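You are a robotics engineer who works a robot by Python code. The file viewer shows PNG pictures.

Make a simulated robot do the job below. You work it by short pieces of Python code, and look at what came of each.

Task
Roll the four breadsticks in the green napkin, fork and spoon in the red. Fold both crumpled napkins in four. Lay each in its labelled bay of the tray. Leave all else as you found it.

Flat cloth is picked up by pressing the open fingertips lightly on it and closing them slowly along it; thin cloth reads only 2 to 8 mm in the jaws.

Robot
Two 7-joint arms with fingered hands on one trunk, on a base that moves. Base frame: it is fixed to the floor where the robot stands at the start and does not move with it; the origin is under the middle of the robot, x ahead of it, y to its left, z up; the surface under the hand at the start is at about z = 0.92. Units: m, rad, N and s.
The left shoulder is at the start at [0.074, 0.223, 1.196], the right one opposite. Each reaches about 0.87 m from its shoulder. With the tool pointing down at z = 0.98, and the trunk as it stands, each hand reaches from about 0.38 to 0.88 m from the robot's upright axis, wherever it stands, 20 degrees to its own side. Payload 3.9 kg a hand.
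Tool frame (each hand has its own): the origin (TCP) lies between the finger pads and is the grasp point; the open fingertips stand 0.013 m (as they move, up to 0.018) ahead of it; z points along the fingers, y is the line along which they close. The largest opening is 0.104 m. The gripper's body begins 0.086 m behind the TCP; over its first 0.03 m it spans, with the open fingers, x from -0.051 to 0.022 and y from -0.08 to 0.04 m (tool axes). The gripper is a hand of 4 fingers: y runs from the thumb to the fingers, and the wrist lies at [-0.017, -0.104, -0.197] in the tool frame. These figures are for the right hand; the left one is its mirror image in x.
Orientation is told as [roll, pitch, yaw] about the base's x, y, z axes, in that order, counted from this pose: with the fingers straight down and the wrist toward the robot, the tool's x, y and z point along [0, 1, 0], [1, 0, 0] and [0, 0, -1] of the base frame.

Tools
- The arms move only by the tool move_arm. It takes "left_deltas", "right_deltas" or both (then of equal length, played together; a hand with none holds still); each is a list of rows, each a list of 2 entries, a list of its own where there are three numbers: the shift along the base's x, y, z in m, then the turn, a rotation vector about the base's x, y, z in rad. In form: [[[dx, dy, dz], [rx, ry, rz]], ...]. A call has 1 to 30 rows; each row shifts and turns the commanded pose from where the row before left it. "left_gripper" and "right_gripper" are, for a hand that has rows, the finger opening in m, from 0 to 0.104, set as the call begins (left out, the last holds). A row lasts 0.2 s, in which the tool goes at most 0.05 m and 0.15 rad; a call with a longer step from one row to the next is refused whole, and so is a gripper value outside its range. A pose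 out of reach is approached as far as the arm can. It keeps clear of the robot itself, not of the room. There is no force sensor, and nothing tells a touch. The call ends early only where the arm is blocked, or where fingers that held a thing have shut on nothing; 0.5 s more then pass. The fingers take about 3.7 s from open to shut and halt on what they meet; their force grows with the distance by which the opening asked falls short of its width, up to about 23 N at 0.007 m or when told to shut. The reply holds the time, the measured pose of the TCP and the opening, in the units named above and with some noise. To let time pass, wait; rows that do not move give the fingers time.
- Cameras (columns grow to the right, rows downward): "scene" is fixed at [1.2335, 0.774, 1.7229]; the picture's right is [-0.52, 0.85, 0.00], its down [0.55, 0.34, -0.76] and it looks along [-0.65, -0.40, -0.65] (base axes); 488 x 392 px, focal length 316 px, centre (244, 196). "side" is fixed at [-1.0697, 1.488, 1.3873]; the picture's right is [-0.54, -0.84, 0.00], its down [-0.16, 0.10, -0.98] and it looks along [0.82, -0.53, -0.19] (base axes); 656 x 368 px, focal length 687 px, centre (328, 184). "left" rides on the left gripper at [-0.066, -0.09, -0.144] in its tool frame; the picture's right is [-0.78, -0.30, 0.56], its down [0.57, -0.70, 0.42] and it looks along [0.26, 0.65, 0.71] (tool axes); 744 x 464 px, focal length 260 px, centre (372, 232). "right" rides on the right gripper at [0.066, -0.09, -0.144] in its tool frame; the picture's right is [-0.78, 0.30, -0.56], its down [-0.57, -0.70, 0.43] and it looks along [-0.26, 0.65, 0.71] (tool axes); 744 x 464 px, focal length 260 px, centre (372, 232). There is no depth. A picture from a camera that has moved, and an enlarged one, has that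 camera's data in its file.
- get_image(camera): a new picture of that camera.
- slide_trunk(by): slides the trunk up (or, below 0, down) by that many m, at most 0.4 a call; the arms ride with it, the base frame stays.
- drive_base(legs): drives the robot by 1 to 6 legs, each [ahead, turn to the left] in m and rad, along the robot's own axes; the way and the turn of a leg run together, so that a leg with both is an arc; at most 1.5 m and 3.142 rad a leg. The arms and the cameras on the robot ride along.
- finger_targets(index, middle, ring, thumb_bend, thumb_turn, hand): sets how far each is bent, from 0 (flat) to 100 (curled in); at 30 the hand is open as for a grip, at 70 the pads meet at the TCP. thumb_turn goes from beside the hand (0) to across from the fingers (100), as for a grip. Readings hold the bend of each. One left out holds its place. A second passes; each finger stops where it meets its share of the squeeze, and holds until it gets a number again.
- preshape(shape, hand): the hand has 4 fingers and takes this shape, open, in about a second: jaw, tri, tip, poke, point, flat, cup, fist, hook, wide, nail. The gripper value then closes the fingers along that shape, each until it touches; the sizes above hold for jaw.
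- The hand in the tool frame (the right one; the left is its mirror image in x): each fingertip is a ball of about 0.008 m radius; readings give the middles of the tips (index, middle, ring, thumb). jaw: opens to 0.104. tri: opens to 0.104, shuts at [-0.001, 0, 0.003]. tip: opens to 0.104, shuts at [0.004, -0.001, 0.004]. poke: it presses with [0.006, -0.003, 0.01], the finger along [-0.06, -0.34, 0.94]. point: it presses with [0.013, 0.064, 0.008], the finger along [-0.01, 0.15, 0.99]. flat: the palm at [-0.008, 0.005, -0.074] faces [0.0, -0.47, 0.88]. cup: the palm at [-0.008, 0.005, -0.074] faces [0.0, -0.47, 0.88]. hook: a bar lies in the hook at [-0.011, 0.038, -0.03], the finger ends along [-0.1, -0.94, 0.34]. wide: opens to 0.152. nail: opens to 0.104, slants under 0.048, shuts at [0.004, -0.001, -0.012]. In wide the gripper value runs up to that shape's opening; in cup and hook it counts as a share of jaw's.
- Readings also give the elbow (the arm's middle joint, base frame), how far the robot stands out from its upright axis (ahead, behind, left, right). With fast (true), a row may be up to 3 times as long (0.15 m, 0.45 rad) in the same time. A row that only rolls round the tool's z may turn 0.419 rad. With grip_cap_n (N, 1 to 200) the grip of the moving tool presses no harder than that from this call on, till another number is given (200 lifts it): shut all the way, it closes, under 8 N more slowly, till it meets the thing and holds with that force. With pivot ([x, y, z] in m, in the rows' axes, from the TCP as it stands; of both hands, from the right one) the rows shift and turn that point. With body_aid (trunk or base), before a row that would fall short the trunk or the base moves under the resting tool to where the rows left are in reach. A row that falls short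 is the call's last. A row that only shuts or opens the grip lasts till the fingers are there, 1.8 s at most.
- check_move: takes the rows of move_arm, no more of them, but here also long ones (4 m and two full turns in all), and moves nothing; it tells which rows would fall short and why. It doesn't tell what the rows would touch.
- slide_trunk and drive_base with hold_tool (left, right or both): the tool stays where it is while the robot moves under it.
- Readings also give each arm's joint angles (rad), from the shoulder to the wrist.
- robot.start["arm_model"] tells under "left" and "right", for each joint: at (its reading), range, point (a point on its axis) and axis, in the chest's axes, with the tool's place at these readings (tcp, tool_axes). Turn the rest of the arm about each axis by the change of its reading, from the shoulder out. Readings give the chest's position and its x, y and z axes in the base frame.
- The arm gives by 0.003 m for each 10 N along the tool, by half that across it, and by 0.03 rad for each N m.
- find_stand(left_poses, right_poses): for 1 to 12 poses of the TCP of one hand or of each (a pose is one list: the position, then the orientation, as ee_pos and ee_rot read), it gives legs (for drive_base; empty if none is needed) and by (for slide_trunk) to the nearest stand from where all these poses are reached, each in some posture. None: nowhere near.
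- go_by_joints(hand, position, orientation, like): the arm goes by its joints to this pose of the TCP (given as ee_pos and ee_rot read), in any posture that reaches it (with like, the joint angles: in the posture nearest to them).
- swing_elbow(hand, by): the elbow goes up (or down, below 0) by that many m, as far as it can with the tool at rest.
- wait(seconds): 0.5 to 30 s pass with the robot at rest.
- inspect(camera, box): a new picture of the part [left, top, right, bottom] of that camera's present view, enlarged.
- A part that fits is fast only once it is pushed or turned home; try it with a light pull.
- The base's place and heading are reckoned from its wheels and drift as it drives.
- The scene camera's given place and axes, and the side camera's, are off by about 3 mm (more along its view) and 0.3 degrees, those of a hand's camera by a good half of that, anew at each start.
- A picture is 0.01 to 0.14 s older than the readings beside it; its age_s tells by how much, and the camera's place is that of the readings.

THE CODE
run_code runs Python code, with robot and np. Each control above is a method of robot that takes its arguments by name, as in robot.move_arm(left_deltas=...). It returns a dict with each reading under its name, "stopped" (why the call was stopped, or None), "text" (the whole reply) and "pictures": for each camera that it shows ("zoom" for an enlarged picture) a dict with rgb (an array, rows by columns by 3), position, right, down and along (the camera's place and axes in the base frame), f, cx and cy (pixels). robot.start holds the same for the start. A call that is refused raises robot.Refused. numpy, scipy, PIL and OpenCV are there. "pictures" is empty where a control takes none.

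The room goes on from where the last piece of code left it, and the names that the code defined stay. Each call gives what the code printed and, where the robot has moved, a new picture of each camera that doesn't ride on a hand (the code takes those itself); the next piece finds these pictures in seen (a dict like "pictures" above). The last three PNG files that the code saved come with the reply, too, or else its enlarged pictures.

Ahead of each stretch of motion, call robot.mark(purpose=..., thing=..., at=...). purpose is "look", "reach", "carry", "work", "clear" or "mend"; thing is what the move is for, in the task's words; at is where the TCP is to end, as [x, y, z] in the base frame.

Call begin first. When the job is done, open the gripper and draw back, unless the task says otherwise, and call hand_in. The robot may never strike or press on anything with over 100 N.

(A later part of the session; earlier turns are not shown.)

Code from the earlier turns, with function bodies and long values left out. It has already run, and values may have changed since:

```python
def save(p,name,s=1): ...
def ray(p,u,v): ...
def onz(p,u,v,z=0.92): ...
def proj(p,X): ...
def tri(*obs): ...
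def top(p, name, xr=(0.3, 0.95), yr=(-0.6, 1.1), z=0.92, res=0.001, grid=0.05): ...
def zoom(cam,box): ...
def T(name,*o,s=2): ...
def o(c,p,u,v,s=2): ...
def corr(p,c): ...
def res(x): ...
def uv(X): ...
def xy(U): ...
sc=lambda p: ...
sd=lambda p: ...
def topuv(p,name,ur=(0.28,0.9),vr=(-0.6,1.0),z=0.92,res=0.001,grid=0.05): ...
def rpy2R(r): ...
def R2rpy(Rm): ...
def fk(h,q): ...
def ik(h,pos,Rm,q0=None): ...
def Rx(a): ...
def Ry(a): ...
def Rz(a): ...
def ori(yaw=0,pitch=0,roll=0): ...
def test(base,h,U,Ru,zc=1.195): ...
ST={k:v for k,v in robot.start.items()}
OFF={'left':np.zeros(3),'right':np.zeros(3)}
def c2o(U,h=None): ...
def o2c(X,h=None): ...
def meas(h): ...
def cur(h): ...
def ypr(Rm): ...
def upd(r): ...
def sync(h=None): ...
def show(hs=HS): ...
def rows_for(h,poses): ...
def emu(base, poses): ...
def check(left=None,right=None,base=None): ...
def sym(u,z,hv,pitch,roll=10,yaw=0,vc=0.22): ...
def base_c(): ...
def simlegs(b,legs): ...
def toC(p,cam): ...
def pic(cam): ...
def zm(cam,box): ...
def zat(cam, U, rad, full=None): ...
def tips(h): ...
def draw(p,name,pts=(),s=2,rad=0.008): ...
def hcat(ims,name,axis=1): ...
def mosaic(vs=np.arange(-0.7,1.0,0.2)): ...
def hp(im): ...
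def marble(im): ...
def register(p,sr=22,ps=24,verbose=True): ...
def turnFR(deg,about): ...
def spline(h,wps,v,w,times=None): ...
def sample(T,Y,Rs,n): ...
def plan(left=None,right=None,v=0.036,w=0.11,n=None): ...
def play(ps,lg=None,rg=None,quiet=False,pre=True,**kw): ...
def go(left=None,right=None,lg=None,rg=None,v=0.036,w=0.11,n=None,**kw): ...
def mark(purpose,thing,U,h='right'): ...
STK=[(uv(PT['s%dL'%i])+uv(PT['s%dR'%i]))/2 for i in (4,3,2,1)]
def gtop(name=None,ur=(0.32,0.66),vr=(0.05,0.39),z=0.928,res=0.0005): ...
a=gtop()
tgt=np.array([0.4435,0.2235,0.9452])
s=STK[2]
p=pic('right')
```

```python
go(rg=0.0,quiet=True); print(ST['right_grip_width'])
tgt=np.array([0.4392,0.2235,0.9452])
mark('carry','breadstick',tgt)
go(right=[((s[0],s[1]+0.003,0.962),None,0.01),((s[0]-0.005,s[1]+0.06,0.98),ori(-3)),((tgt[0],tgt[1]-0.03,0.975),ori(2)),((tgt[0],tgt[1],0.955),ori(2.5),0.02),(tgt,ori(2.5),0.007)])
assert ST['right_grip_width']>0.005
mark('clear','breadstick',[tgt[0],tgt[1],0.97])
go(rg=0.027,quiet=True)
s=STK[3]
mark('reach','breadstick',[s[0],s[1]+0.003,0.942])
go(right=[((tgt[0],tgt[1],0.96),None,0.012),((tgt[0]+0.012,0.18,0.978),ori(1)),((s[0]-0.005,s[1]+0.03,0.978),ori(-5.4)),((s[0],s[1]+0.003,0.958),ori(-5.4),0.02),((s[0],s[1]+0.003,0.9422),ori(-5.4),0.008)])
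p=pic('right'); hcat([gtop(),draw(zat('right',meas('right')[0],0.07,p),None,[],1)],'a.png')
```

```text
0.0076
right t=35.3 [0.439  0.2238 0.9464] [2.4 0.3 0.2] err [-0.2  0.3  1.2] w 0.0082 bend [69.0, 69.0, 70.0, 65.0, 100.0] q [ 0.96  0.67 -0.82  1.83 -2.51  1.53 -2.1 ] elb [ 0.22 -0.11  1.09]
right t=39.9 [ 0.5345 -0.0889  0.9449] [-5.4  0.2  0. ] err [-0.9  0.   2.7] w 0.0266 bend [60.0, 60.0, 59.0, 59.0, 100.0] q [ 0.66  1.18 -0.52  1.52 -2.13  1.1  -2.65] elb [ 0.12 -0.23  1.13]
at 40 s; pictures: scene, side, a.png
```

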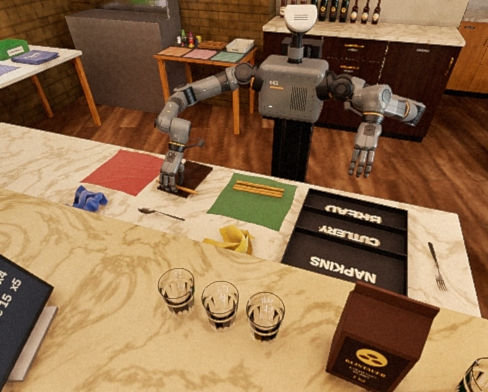

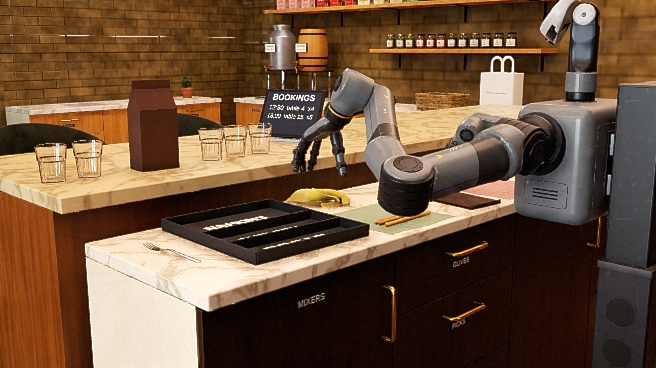

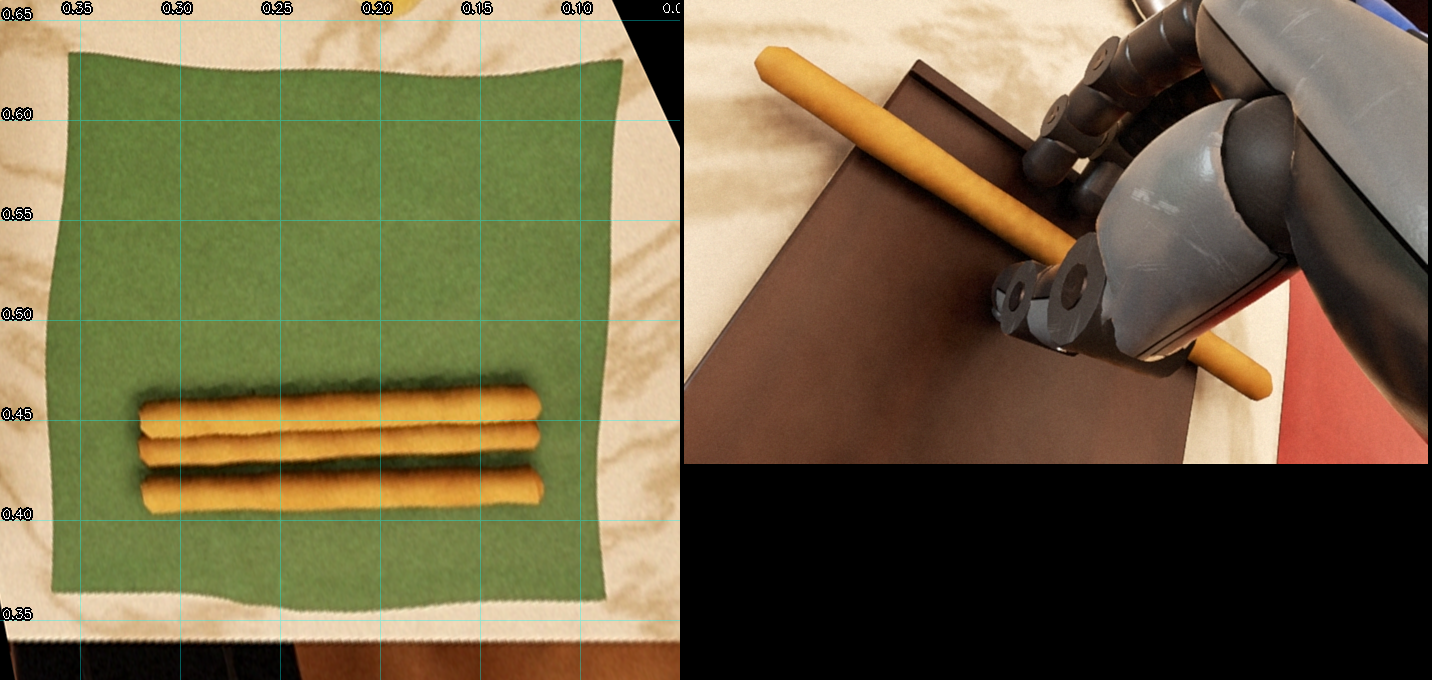

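```python
go(rg=0.0); 
assert ST['right_grip_width']>0.005
tgt=np.array([0.4268,0.2235,0.9452])
mark('carry','breadstick',tgt)
go(right=[((s[0],s[1]+0.003,0.962),None,0.01),((s[0]-0.02,s[1]+0.06,0.98),ori(-3)),((tgt[0]+0.008,tgt[1]-0.03,0.975),ori(3.5)),((tgt[0],tgt[1],0.955),ori(4.5),0.02),(tgt,ori(4.5),0.007)])
p=pic('right'); hcat([gtop(),draw(zat('right',meas('right')[0],0.10,p),None,[],1)],'a.png')
```

```text
right t=41.4 [ 0.5352 -0.0888  0.9439] [-5.4 -0.  -0.1] err [-0.2  0.1  1.7] w 0.007 bend [68.0, 68.0, 70.0, 66.0, 100.0] q [ 0.67  1.17 -0.52  1.52 -2.13  1.11 -2.65] elb [ 0.12 -0.23  1.13]
right t=44.7 [0.4266 0.2242 0.9456] [4.4 0.4 0. ] err [-0.2  0.7  0.4] w 0.007 bend [68.0, 68.0, 70.0, 66.0, 100.0] q [ 0.95  0.7  -0.83  1.88 -2.5   1.53 -2.11] elb [ 0.22 -0.12  1.09]
at 45 s; pictures: scene, side, a.png
```

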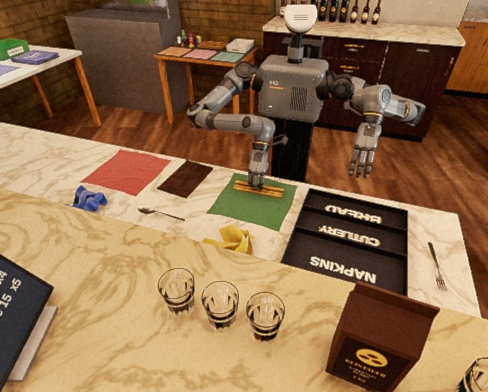

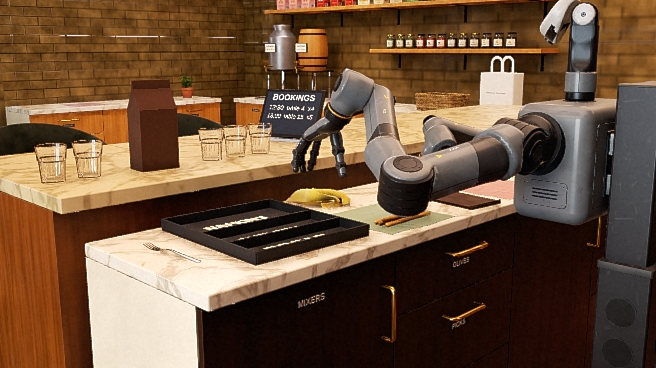

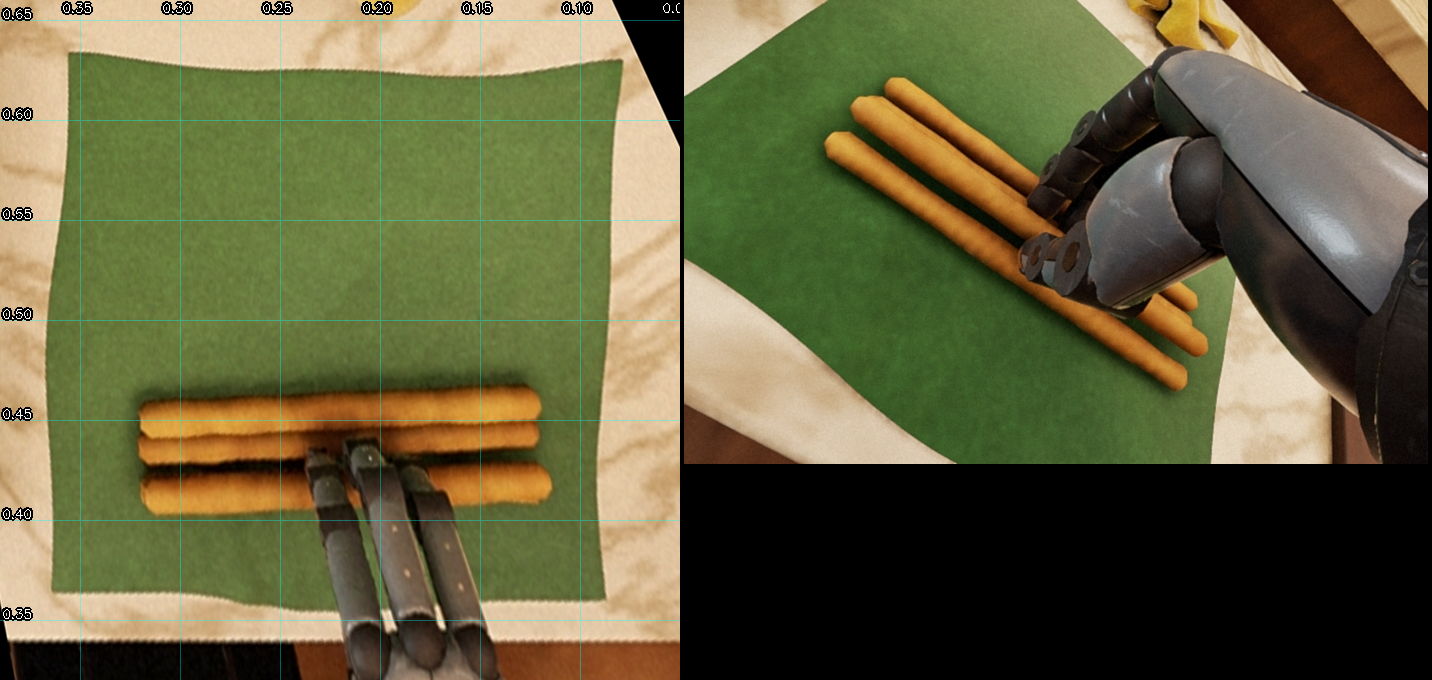

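```python
mark('clear','breadstick',[tgt[0],tgt[1],0.97])
go(rg=0.024,quiet=True)
VC=0.225
def two(u,z,hv=0.085,pitch=0,roll=3,yaw=0,v=None,du=0):
    a,b=sym(u,z,hv,pitch,roll,yaw,VC)
    a=(np.array(a[0])+[du,0,0],a[1]); b=(np.array(b[0])-[du,0,0],b[1])
    return (a+(v,),b+(v,)) if v else (a,b)
def go2(seq,g=None,**kw): return go([s[0] for s in seq],[s[1] for s in seq],lg=g,rg=g,**kw)
e=two(0.375,0.955,pitch=3,du=0.0015)
mark('reach','green napkin',e[1][0]-[0,0,0.023])
go(left=[((0.395,0.47,1.06),ori(0,1,-1)),((0.38,0.335,0.985),ori(0,3,-3)),e[0]+(0.018,)],
   right=[((tgt[0],tgt[1],0.968),None,0.012),((0.39,0.155,0.975),ori(1,2,2)),e[1]+(0.018,)],lg=0.024,n=14)
l,r_=pic('left'),pic('right'); register(l); register(r_)
hcat([draw(l,None,[],1),draw(r_,None,[],1)],'a.png'); gtop('b.png')
```

```text
left t=49.5 [0.3762 0.3099 0.9547] [-0.2  2.9 -3.2] err [-0.3 -0.1 -0.3] w 0.0251 bend [61.0, 61.0, 61.0, 60.0, 100.0] q [ 0.6   0.93 -0.92  2.4   0.39 -1.56  1.34] elb [0.13 0.65 1.06]
right t=49.5 [0.3728 0.1403 0.9554] [0.1 3.1 2.8] err [-0.7  0.3  0.4] w 0.0239 bend [60.0, 61.0, 61.0, 61.0, 100.0] q [ 0.73  1.01 -0.68  2.23 -2.44  1.5  -2.01] elb [ 0.15 -0.2   1.1 ]
n 55 span [0.65 0.07] [0.73 0.37] median shift mm [ 13.1 -12.6] cam mm [-3.8 -0.5  6.7] rot deg [-0.74 -0.06 -0.52] rms 0.47
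n 60 span [0.65 0.04] [0.73 0.37] median shift mm [-2.4 -1.4] cam mm [ 0.2  3.  -1.1] rot deg [-0.12  0.03 -0.41] rms 0.34
at 49 s; pictures: scene, side, a.png, b.png
```

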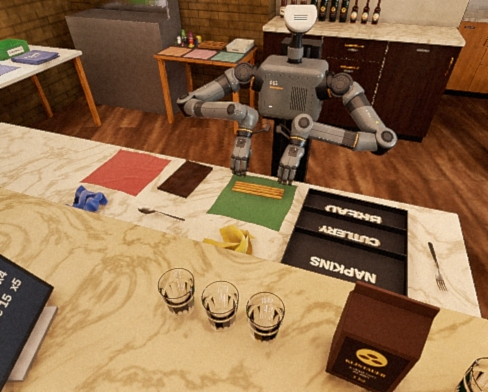

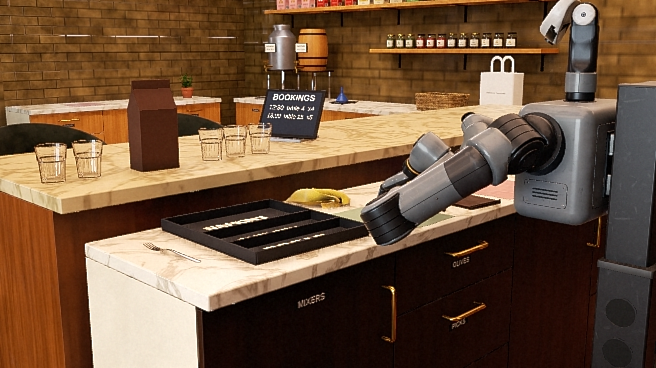

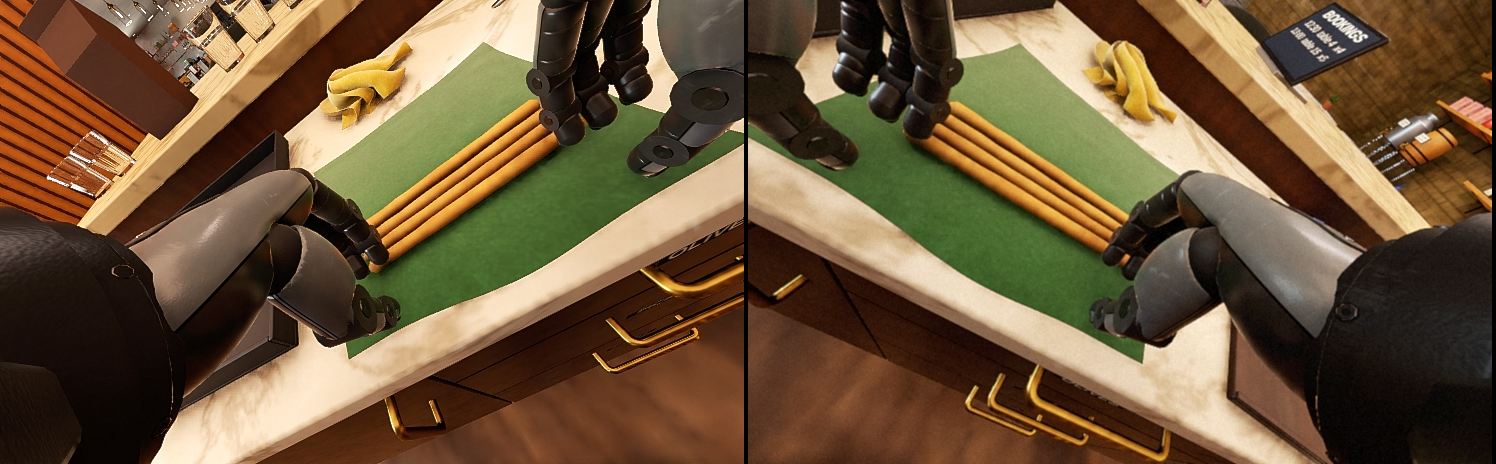

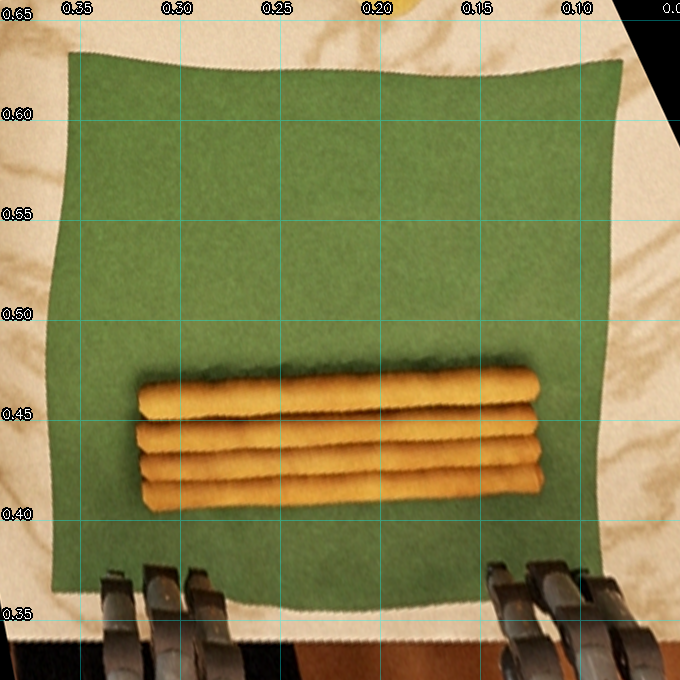

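```python
a=draw(zat('scene',(0.39,0.225,0.95),0.09),None,list(tips('left'))+list(tips('right')),1.5)
b=draw(zat('right',meas('left')[0],0.05,r_),None,tips('left'),1)
c=draw(zat('left',meas('right')[0],0.05,l),None,tips('right'),1)
hcat([hcat([b,c],None),a],'a.png',0)
hcat([top(q,None,(0.31,0.66),(0.05,0.40),0.921,0.0007) for q in (l,r_,zat('scene',(0.49,0.22,0.92),0.17))],'b.png')
```

```text
at 49 s; pictures: a.png, b.png
```

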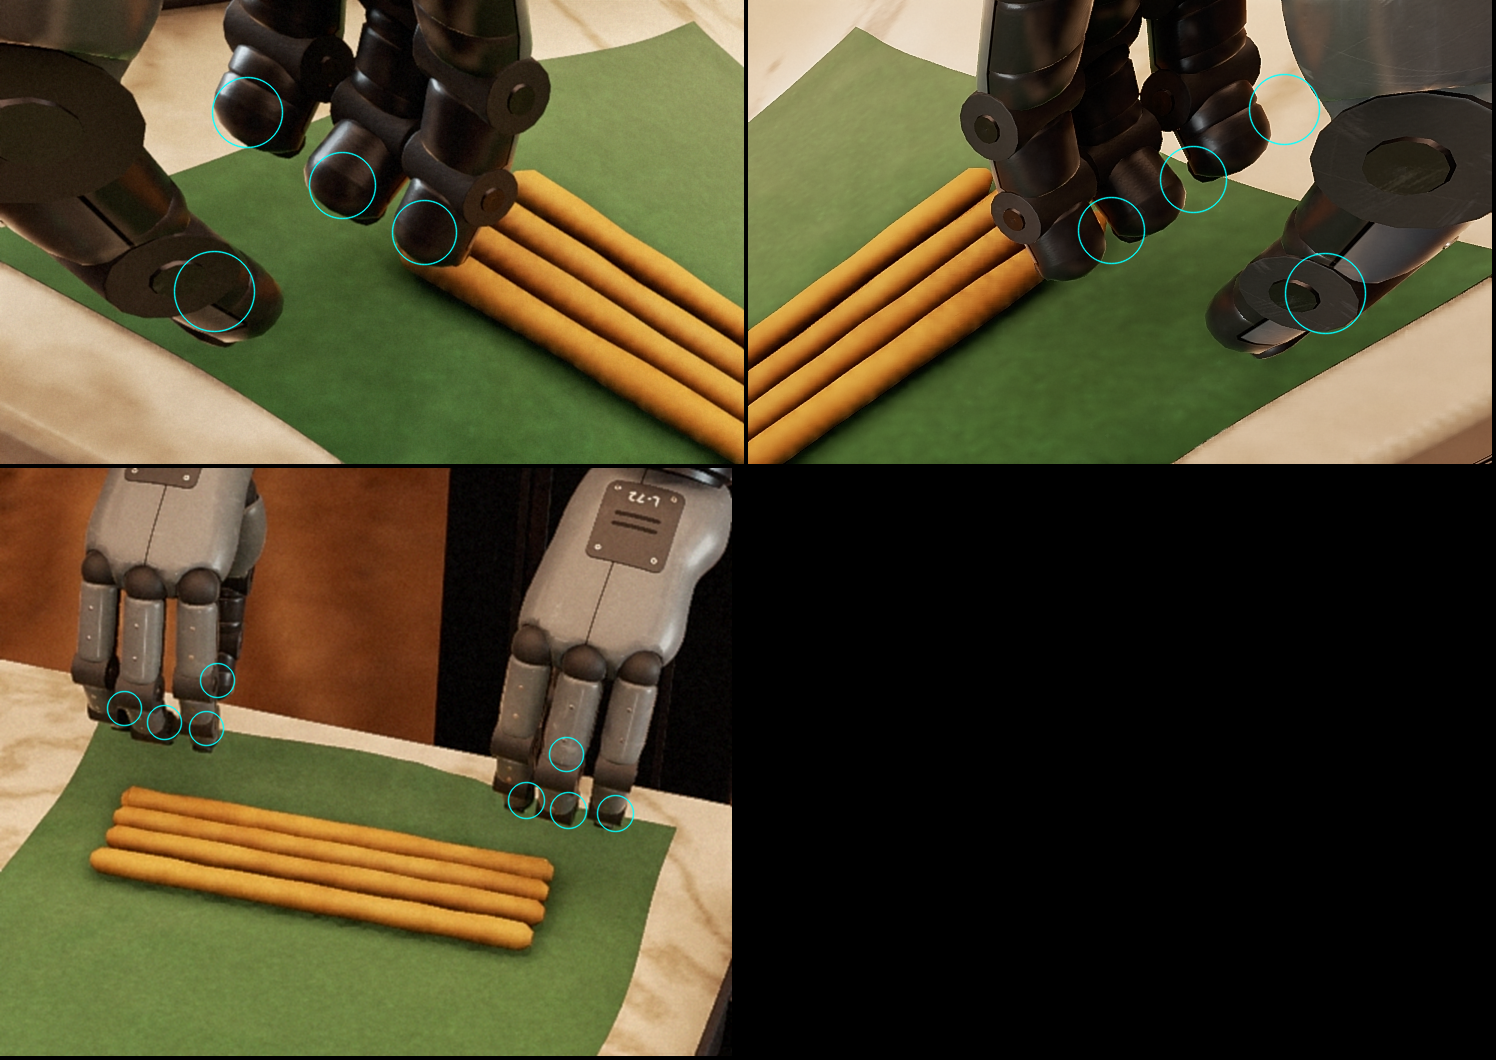

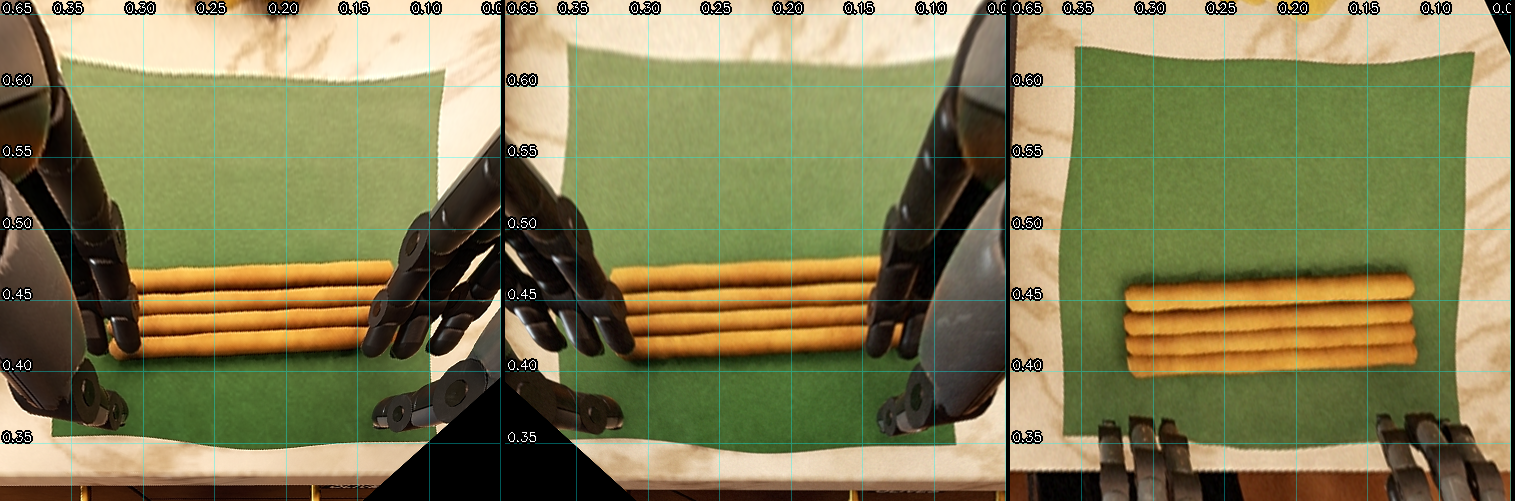

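```python
def setoff(h,d):
    OFF[h]=OFF[h]+np.array(d,float)
setoff('left',[0,0,0.004])
mark('reach','green napkin',e[1][0]-[0,0,0.023])
go2([two(0.375,0.9315,pitch=3,du=0.0015)],v=0.006)
print(tips('left'),tips('right'))
```

```text
left t=51.0 [0.3757 0.3094 0.9348] [-0.3  3.1 -3.2] err [-0.8 -0.6  3.3] w 0.0253 bend [61.0, 61.0, 61.0, 60.0, 100.0] q [ 0.57  0.92 -0.96  2.37  0.32 -1.5   1.34] elb [0.12 0.65 1.05]
right t=51.0 [0.3721 0.1395 0.9339] [0.1 3.1 2.7] err [-1.4 -0.5  2.4] w 0.0241 bend [60.0, 61.0, 61.0, 61.0, 100.0] q [ 0.7   1.01 -0.72  2.22 -2.49  1.46 -2.  ] elb [ 0.15 -0.2   1.09]
[[0.3961 0.3002 0.9321]
 [0.3956 0.3194 0.9312]
 [0.3953 0.3401 0.9343]
 [0.3548 0.3092 0.932 ]] [[0.3921 0.1486 0.9319]
 [0.3927 0.1285 0.9307]
 [0.3926 0.1088 0.9341]
 [0.3523 0.1396 0.9304]]
at 51 s; pictures: scene, side
```

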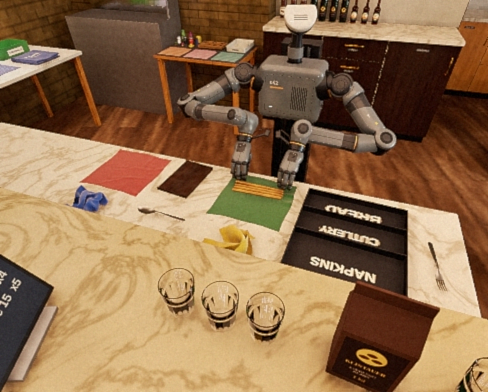

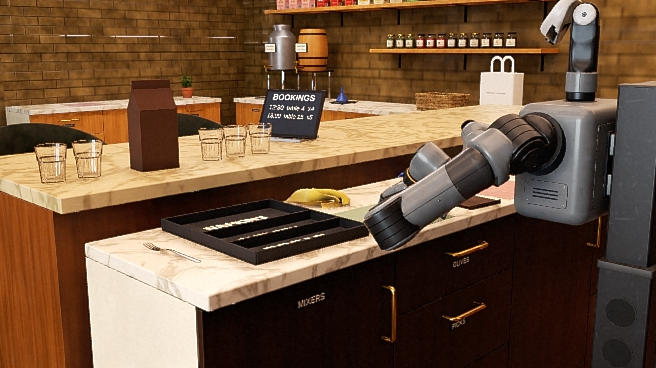

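```python
setoff('left',[0,0,-0.001])
mark('work','green napkin',e[1][0]-[0,0,0.023])
go2([two(0.375,0.9322,pitch=3,du=0.0015)],g=0.0,n=7,grip_cap_n=15)
print(tips('left'),tips('right'))
def both(name='a.png',rad=0.05,extra=True):
    l,r_=pic('left'),pic('right')
    b=draw(zat('right',meas('left')[0],rad,r_),None,[],1)
    c=draw(zat('left',meas('right')[0],rad,l),None,[],1)
    m=(meas('left')[0]+meas('right')[0])/2; m[2]=(m[2]+0.92)/2
    hcat([hcat([b,c],None),hcat([draw(l,None,[],1),draw(r_,None,[],1)],None)],name,0)
    if extra: hcat([draw(zat('scene',m,0.115),None,[],1.5),draw(zat('side',m,0.08),None,[],1.1)],'b.png')
both()
```

```text
left t=54.1 [0.3757 0.3091 0.9336] [-0.3  2.9 -3.1] err [-0.8 -0.9  1.4] w 0.0 bend [70.0, 72.0, 72.0, 70.0, 100.0] q [ 0.57  0.92 -0.96  2.37  0.32 -1.51  1.34] elb [0.12 0.65 1.05]
right t=54.1 [0.3722 0.1404 0.9335] [0.1 3.1 2.8] err [-1.3  0.4  1.3] w 0.0 bend [70.0, 71.0, 72.0, 70.0, 100.0] q [ 0.7   1.01 -0.72  2.22 -2.49  1.46 -2.  ] elb [ 0.15 -0.2   1.09]
[[0.3788 0.3009 0.9306]
 [0.3764 0.3193 0.9291]
 [0.377  0.3385 0.9305]
 [0.3716 0.3095 0.9306]] [[0.3748 0.1482 0.9309]
 [0.3741 0.1291 0.9294]
 [0.3727 0.1116 0.9309]
 [0.3673 0.1391 0.929 ]]
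at 54 s; pictures: scene, side, a.png, b.png
```

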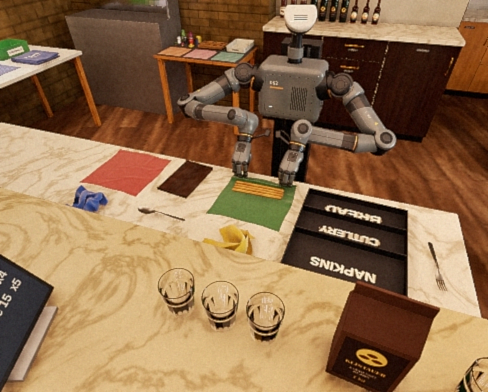

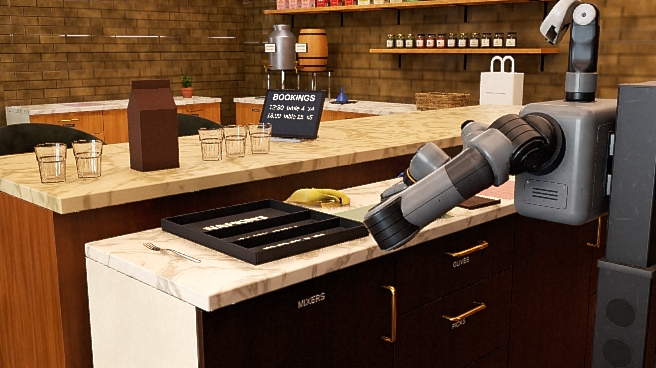

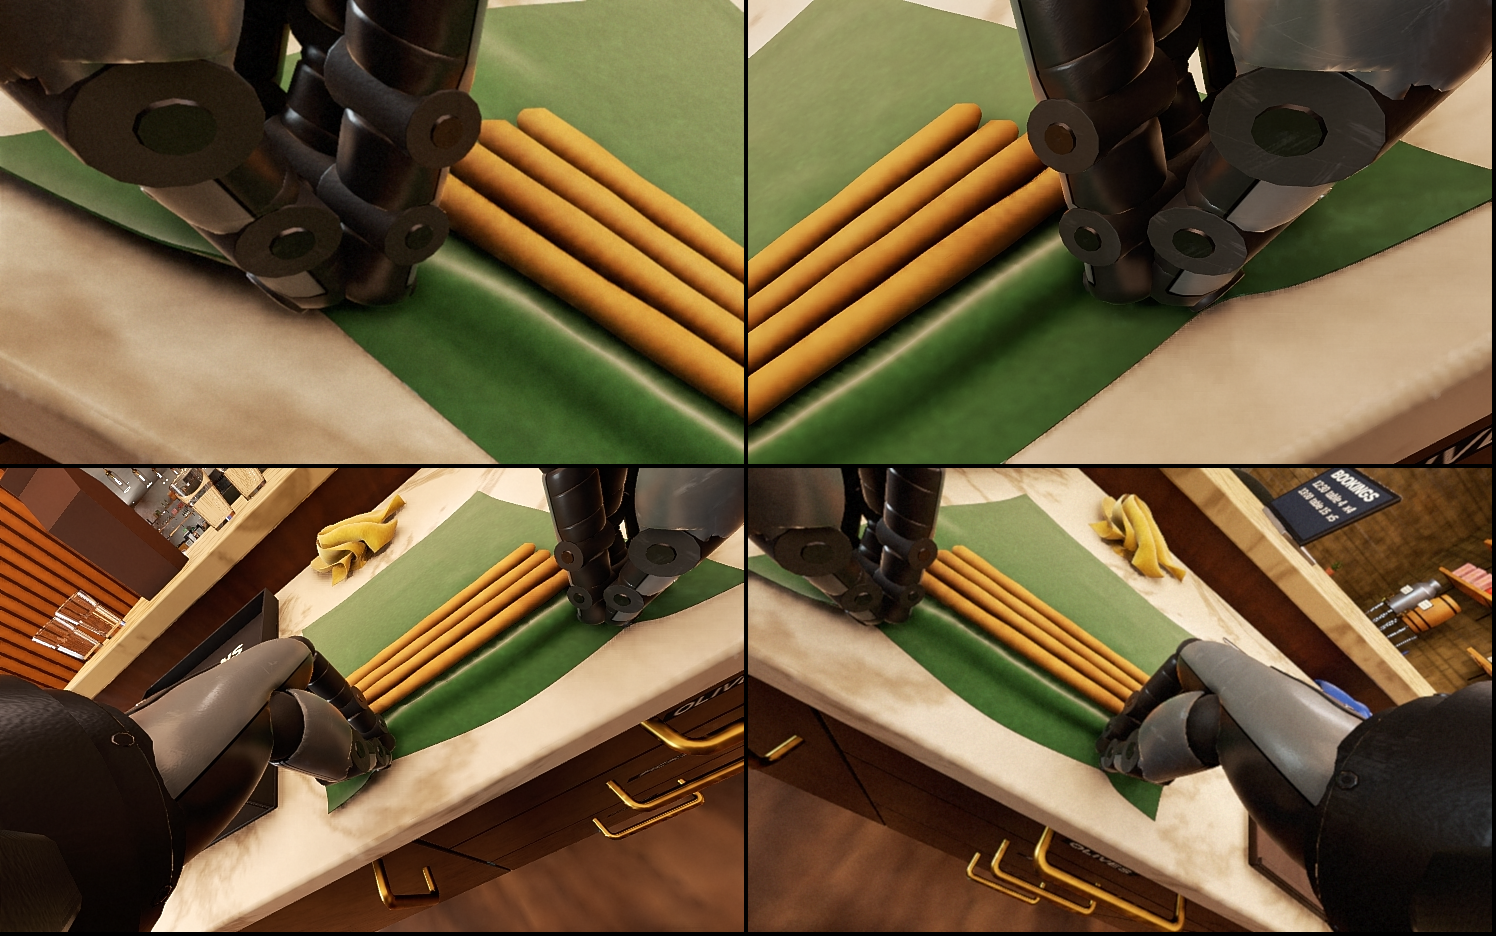

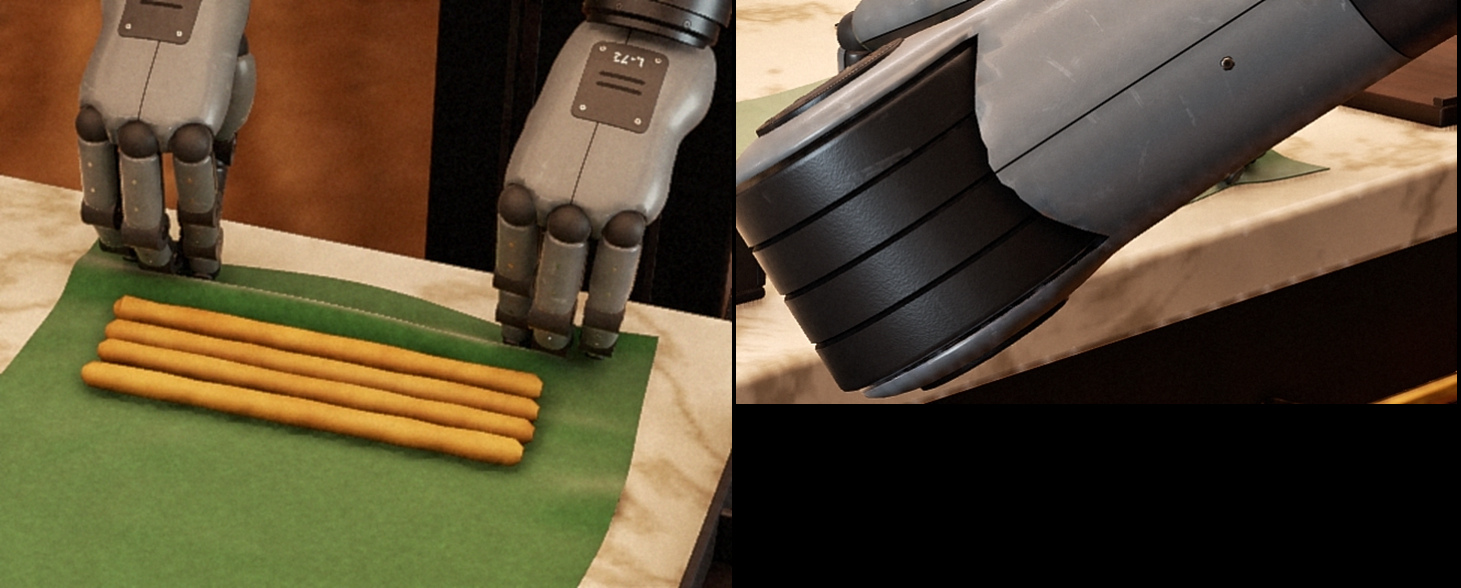

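```python
mark('work','green napkin',two(0.385,0.96)[1][0])
go2([two(0.384,0.96,pitch=3)],v=0.007)
both()
```

```text
left t=55.4 [0.3832 0.3099 0.96  ] [-0.3  2.9 -3.2] err [-0.8 -0.1 -0. ] w 0.0 bend [70.0, 71.0, 71.0, 70.0, 100.0] q [ 0.61  0.92 -0.9   2.38  0.4  -1.55  1.32] elb [0.13 0.65 1.06]
right t=55.4 [0.3832 0.1395 0.9608] [-0.   3.   3.2] err [-0.8 -0.5  0.8] w 0.0 bend [70.0, 71.0, 71.0, 70.0, 100.0] q [ 0.74  1.   -0.66  2.19 -2.43  1.49 -2.03] elb [ 0.15 -0.2   1.1 ]
at 57 s; pictures: scene, side, a.png, b.png
```

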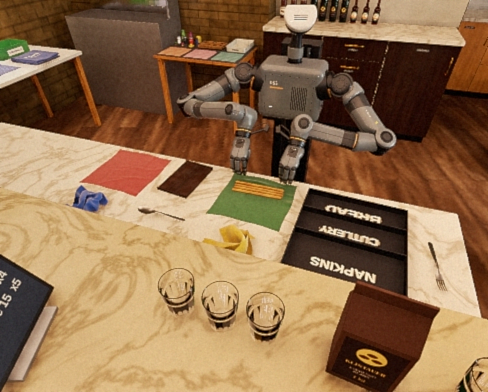

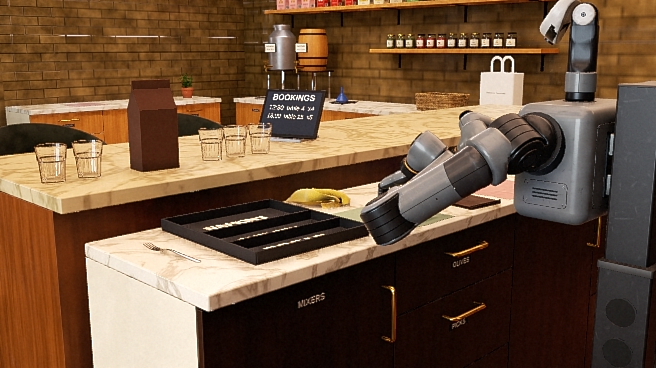

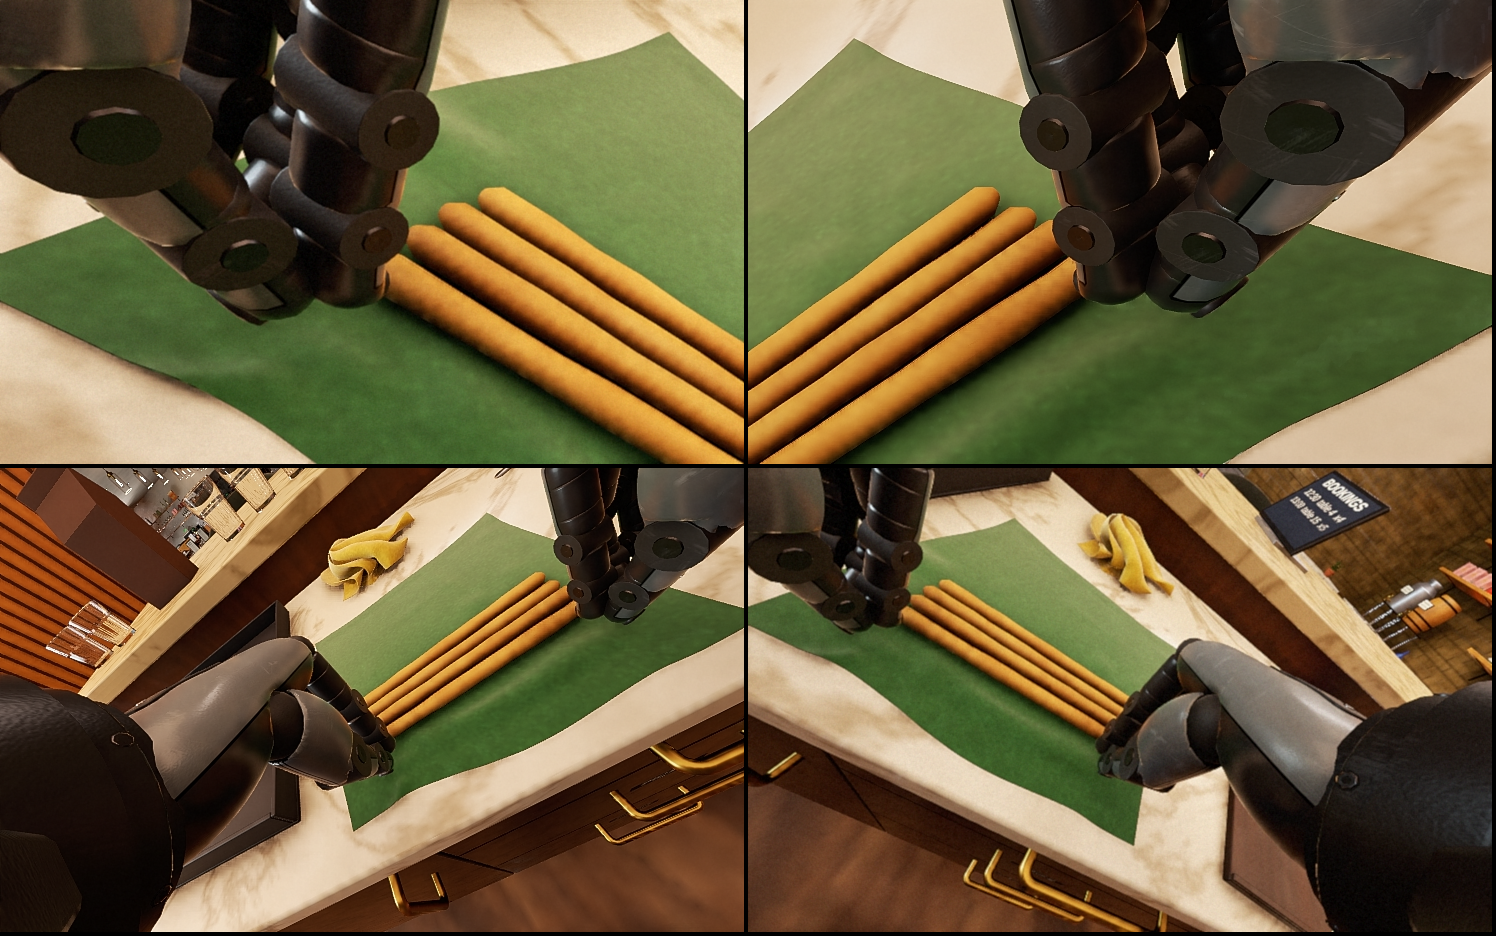

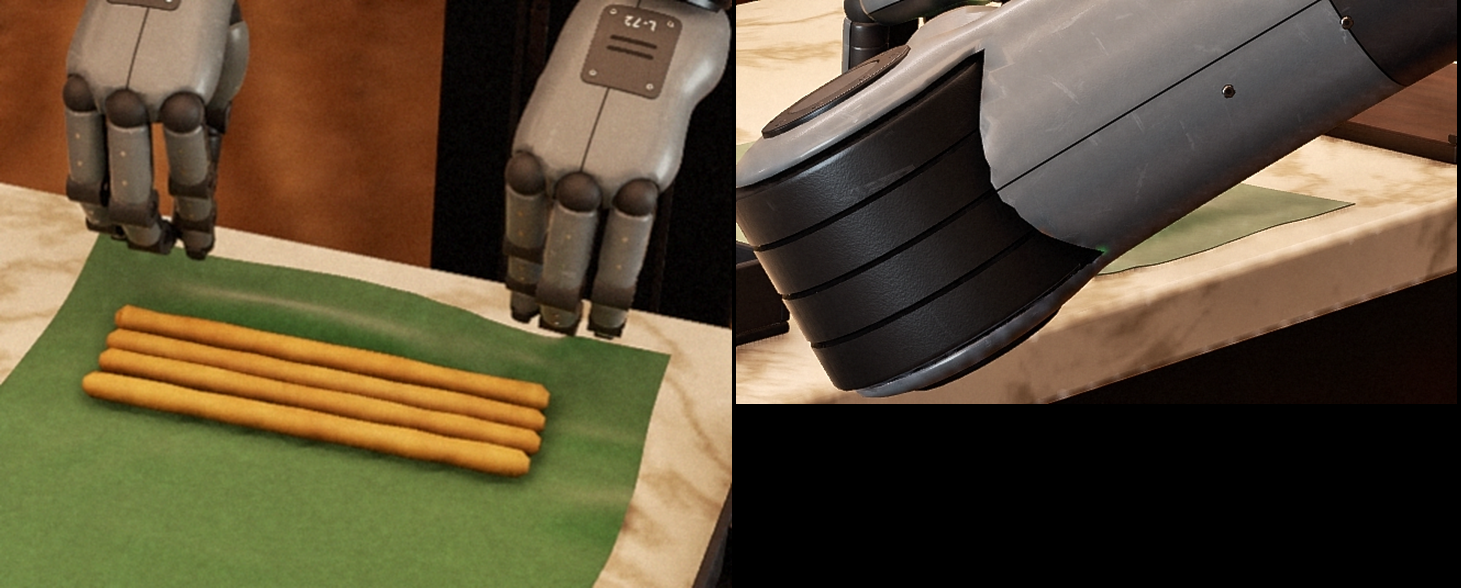

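```python
l,r_=pic('left'),pic('right')
hcat([top(q,None,(0.31,0.66),(0.05,0.40),0.921,0.0007) for q in (l,r_,zat('scene',(0.49,0.22,0.92),0.17))],'b.png')
hcat([draw(zat('right',meas('left')[0]-[0,0,0.005],0.02,r_),None,[],1),draw(zat('scene',meas('left')[0],0.02),None,[],1.5)],'a.png')
print(ST['left_fingertips'],ST['right_fingertips'])
```

```text
[[-0.0069, 0.0019, 0.0033], [0.0115, 0.0027, 0.004], [0.0294, 0.0045, 0.0016], [0.0015, -0.0085, 0.0036]] [[0.0074, 0.0022, 0.004], [-0.0119, 0.0042, 0.0037], [-0.0299, 0.0038, 0.0011], [-0.0009, -0.0078, 0.0035]]
at 60 s; pictures: b.png, a.png
```

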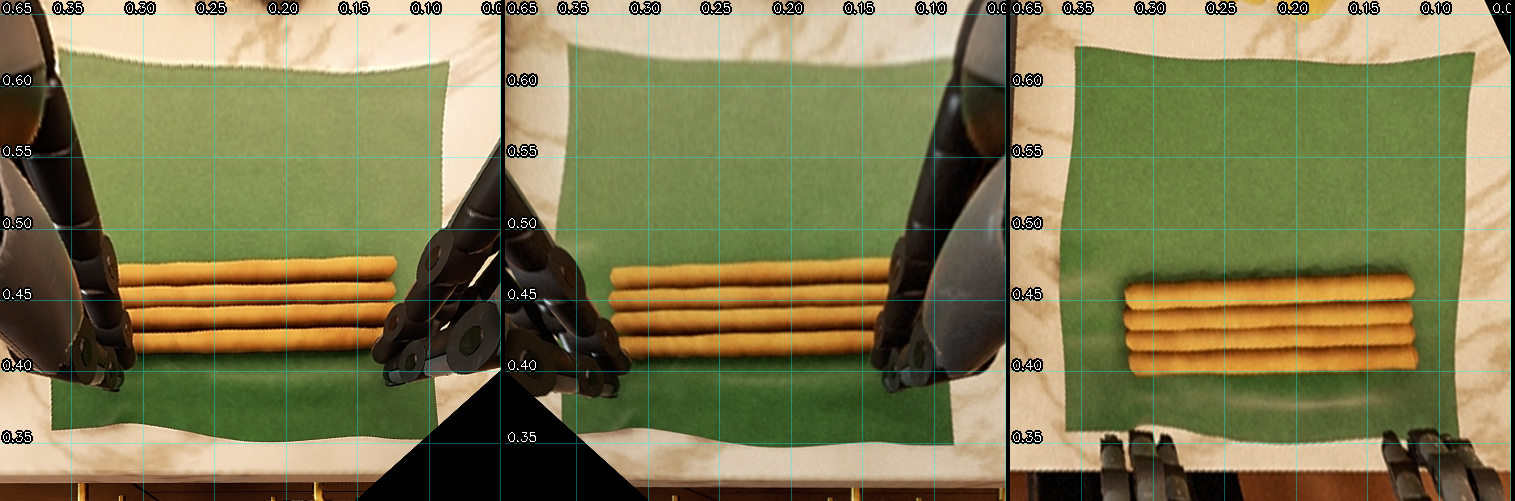

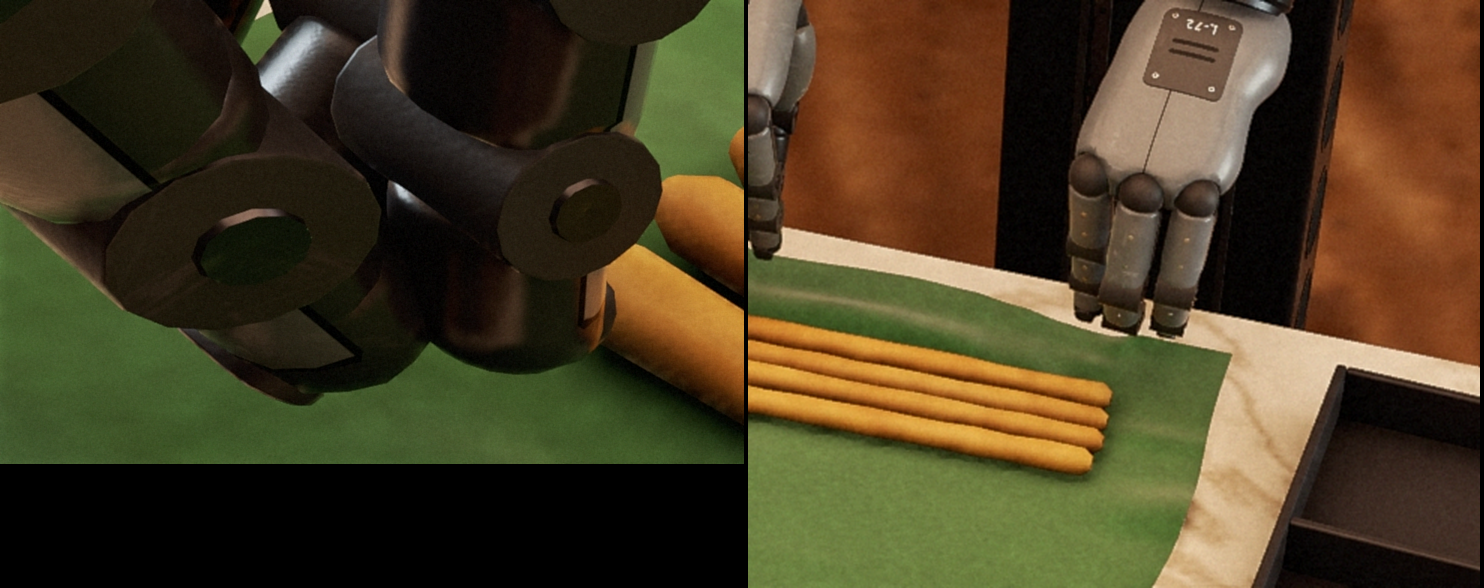

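```python
def H(u,v,z,yaw=0,pitch=0,roll=0,sp=None):
    return ((u,v,z),ori(yaw,pitch,roll))+((sp,) if sp else ())
vl,vr=0.308,0.140
mark('mend','green napkin',[0.385,vr,0.932])
go([H(0.378,vl,0.948,0,-0.5,-1.5),H(0.378,vl,0.937,0,-0.5,-1.5)],[H(0.378,vr,0.948,0,-0.5,1.5),H(0.378,vr,0.937,0,-0.5,1.5)],lg=0.022,rg=0.022,v=0.005,quiet=True)
go([H(0.389,vl,0.9365,0,-0.5,-1.5)],[H(0.385,vr,0.9365,0,-0.5,1.5)],lg=0.035,rg=0.043,n=4,quiet=True)
go([H(0.389,vl,0.9322,0,-0.5,-1.5)],[H(0.385,vr,0.9322,0,-0.5,1.5)],n=2)
print(tips('left'),tips('right'))
both()
```

```text
left t=63.3 [0.3888 0.3076 0.9337] [-0.2 -0.2 -1.5] err [-0.2 -0.4  1.5] w 0.0357 bend [56.0, 57.0, 56.0, 56.0, 100.0] q [ 0.63  0.88 -0.95  2.3   0.42 -1.54  1.31] elb [0.14 0.64 1.05]
right t=63.3 [0.3838 0.1399 0.9331] [0.1 0.  1.6] err [-1.2 -0.1  0.9] w 0.0433 bend [54.0, 54.0, 54.0, 53.0, 100.0] q [ 0.74  0.97 -0.72  2.13 -2.44  1.48 -2.05] elb [ 0.16 -0.19  1.09]
[[0.4144 0.298  0.9301]
 [0.4131 0.319  0.9292]
 [0.4152 0.3401 0.9323]
 [0.3624 0.3081 0.9317]] [[0.4137 0.1493 0.9291]
 [0.4131 0.1293 0.9298]
 [0.4126 0.1077 0.9323]
 [0.3543 0.1401 0.9297]]
at 63 s; pictures: scene, side, a.png, b.png
```

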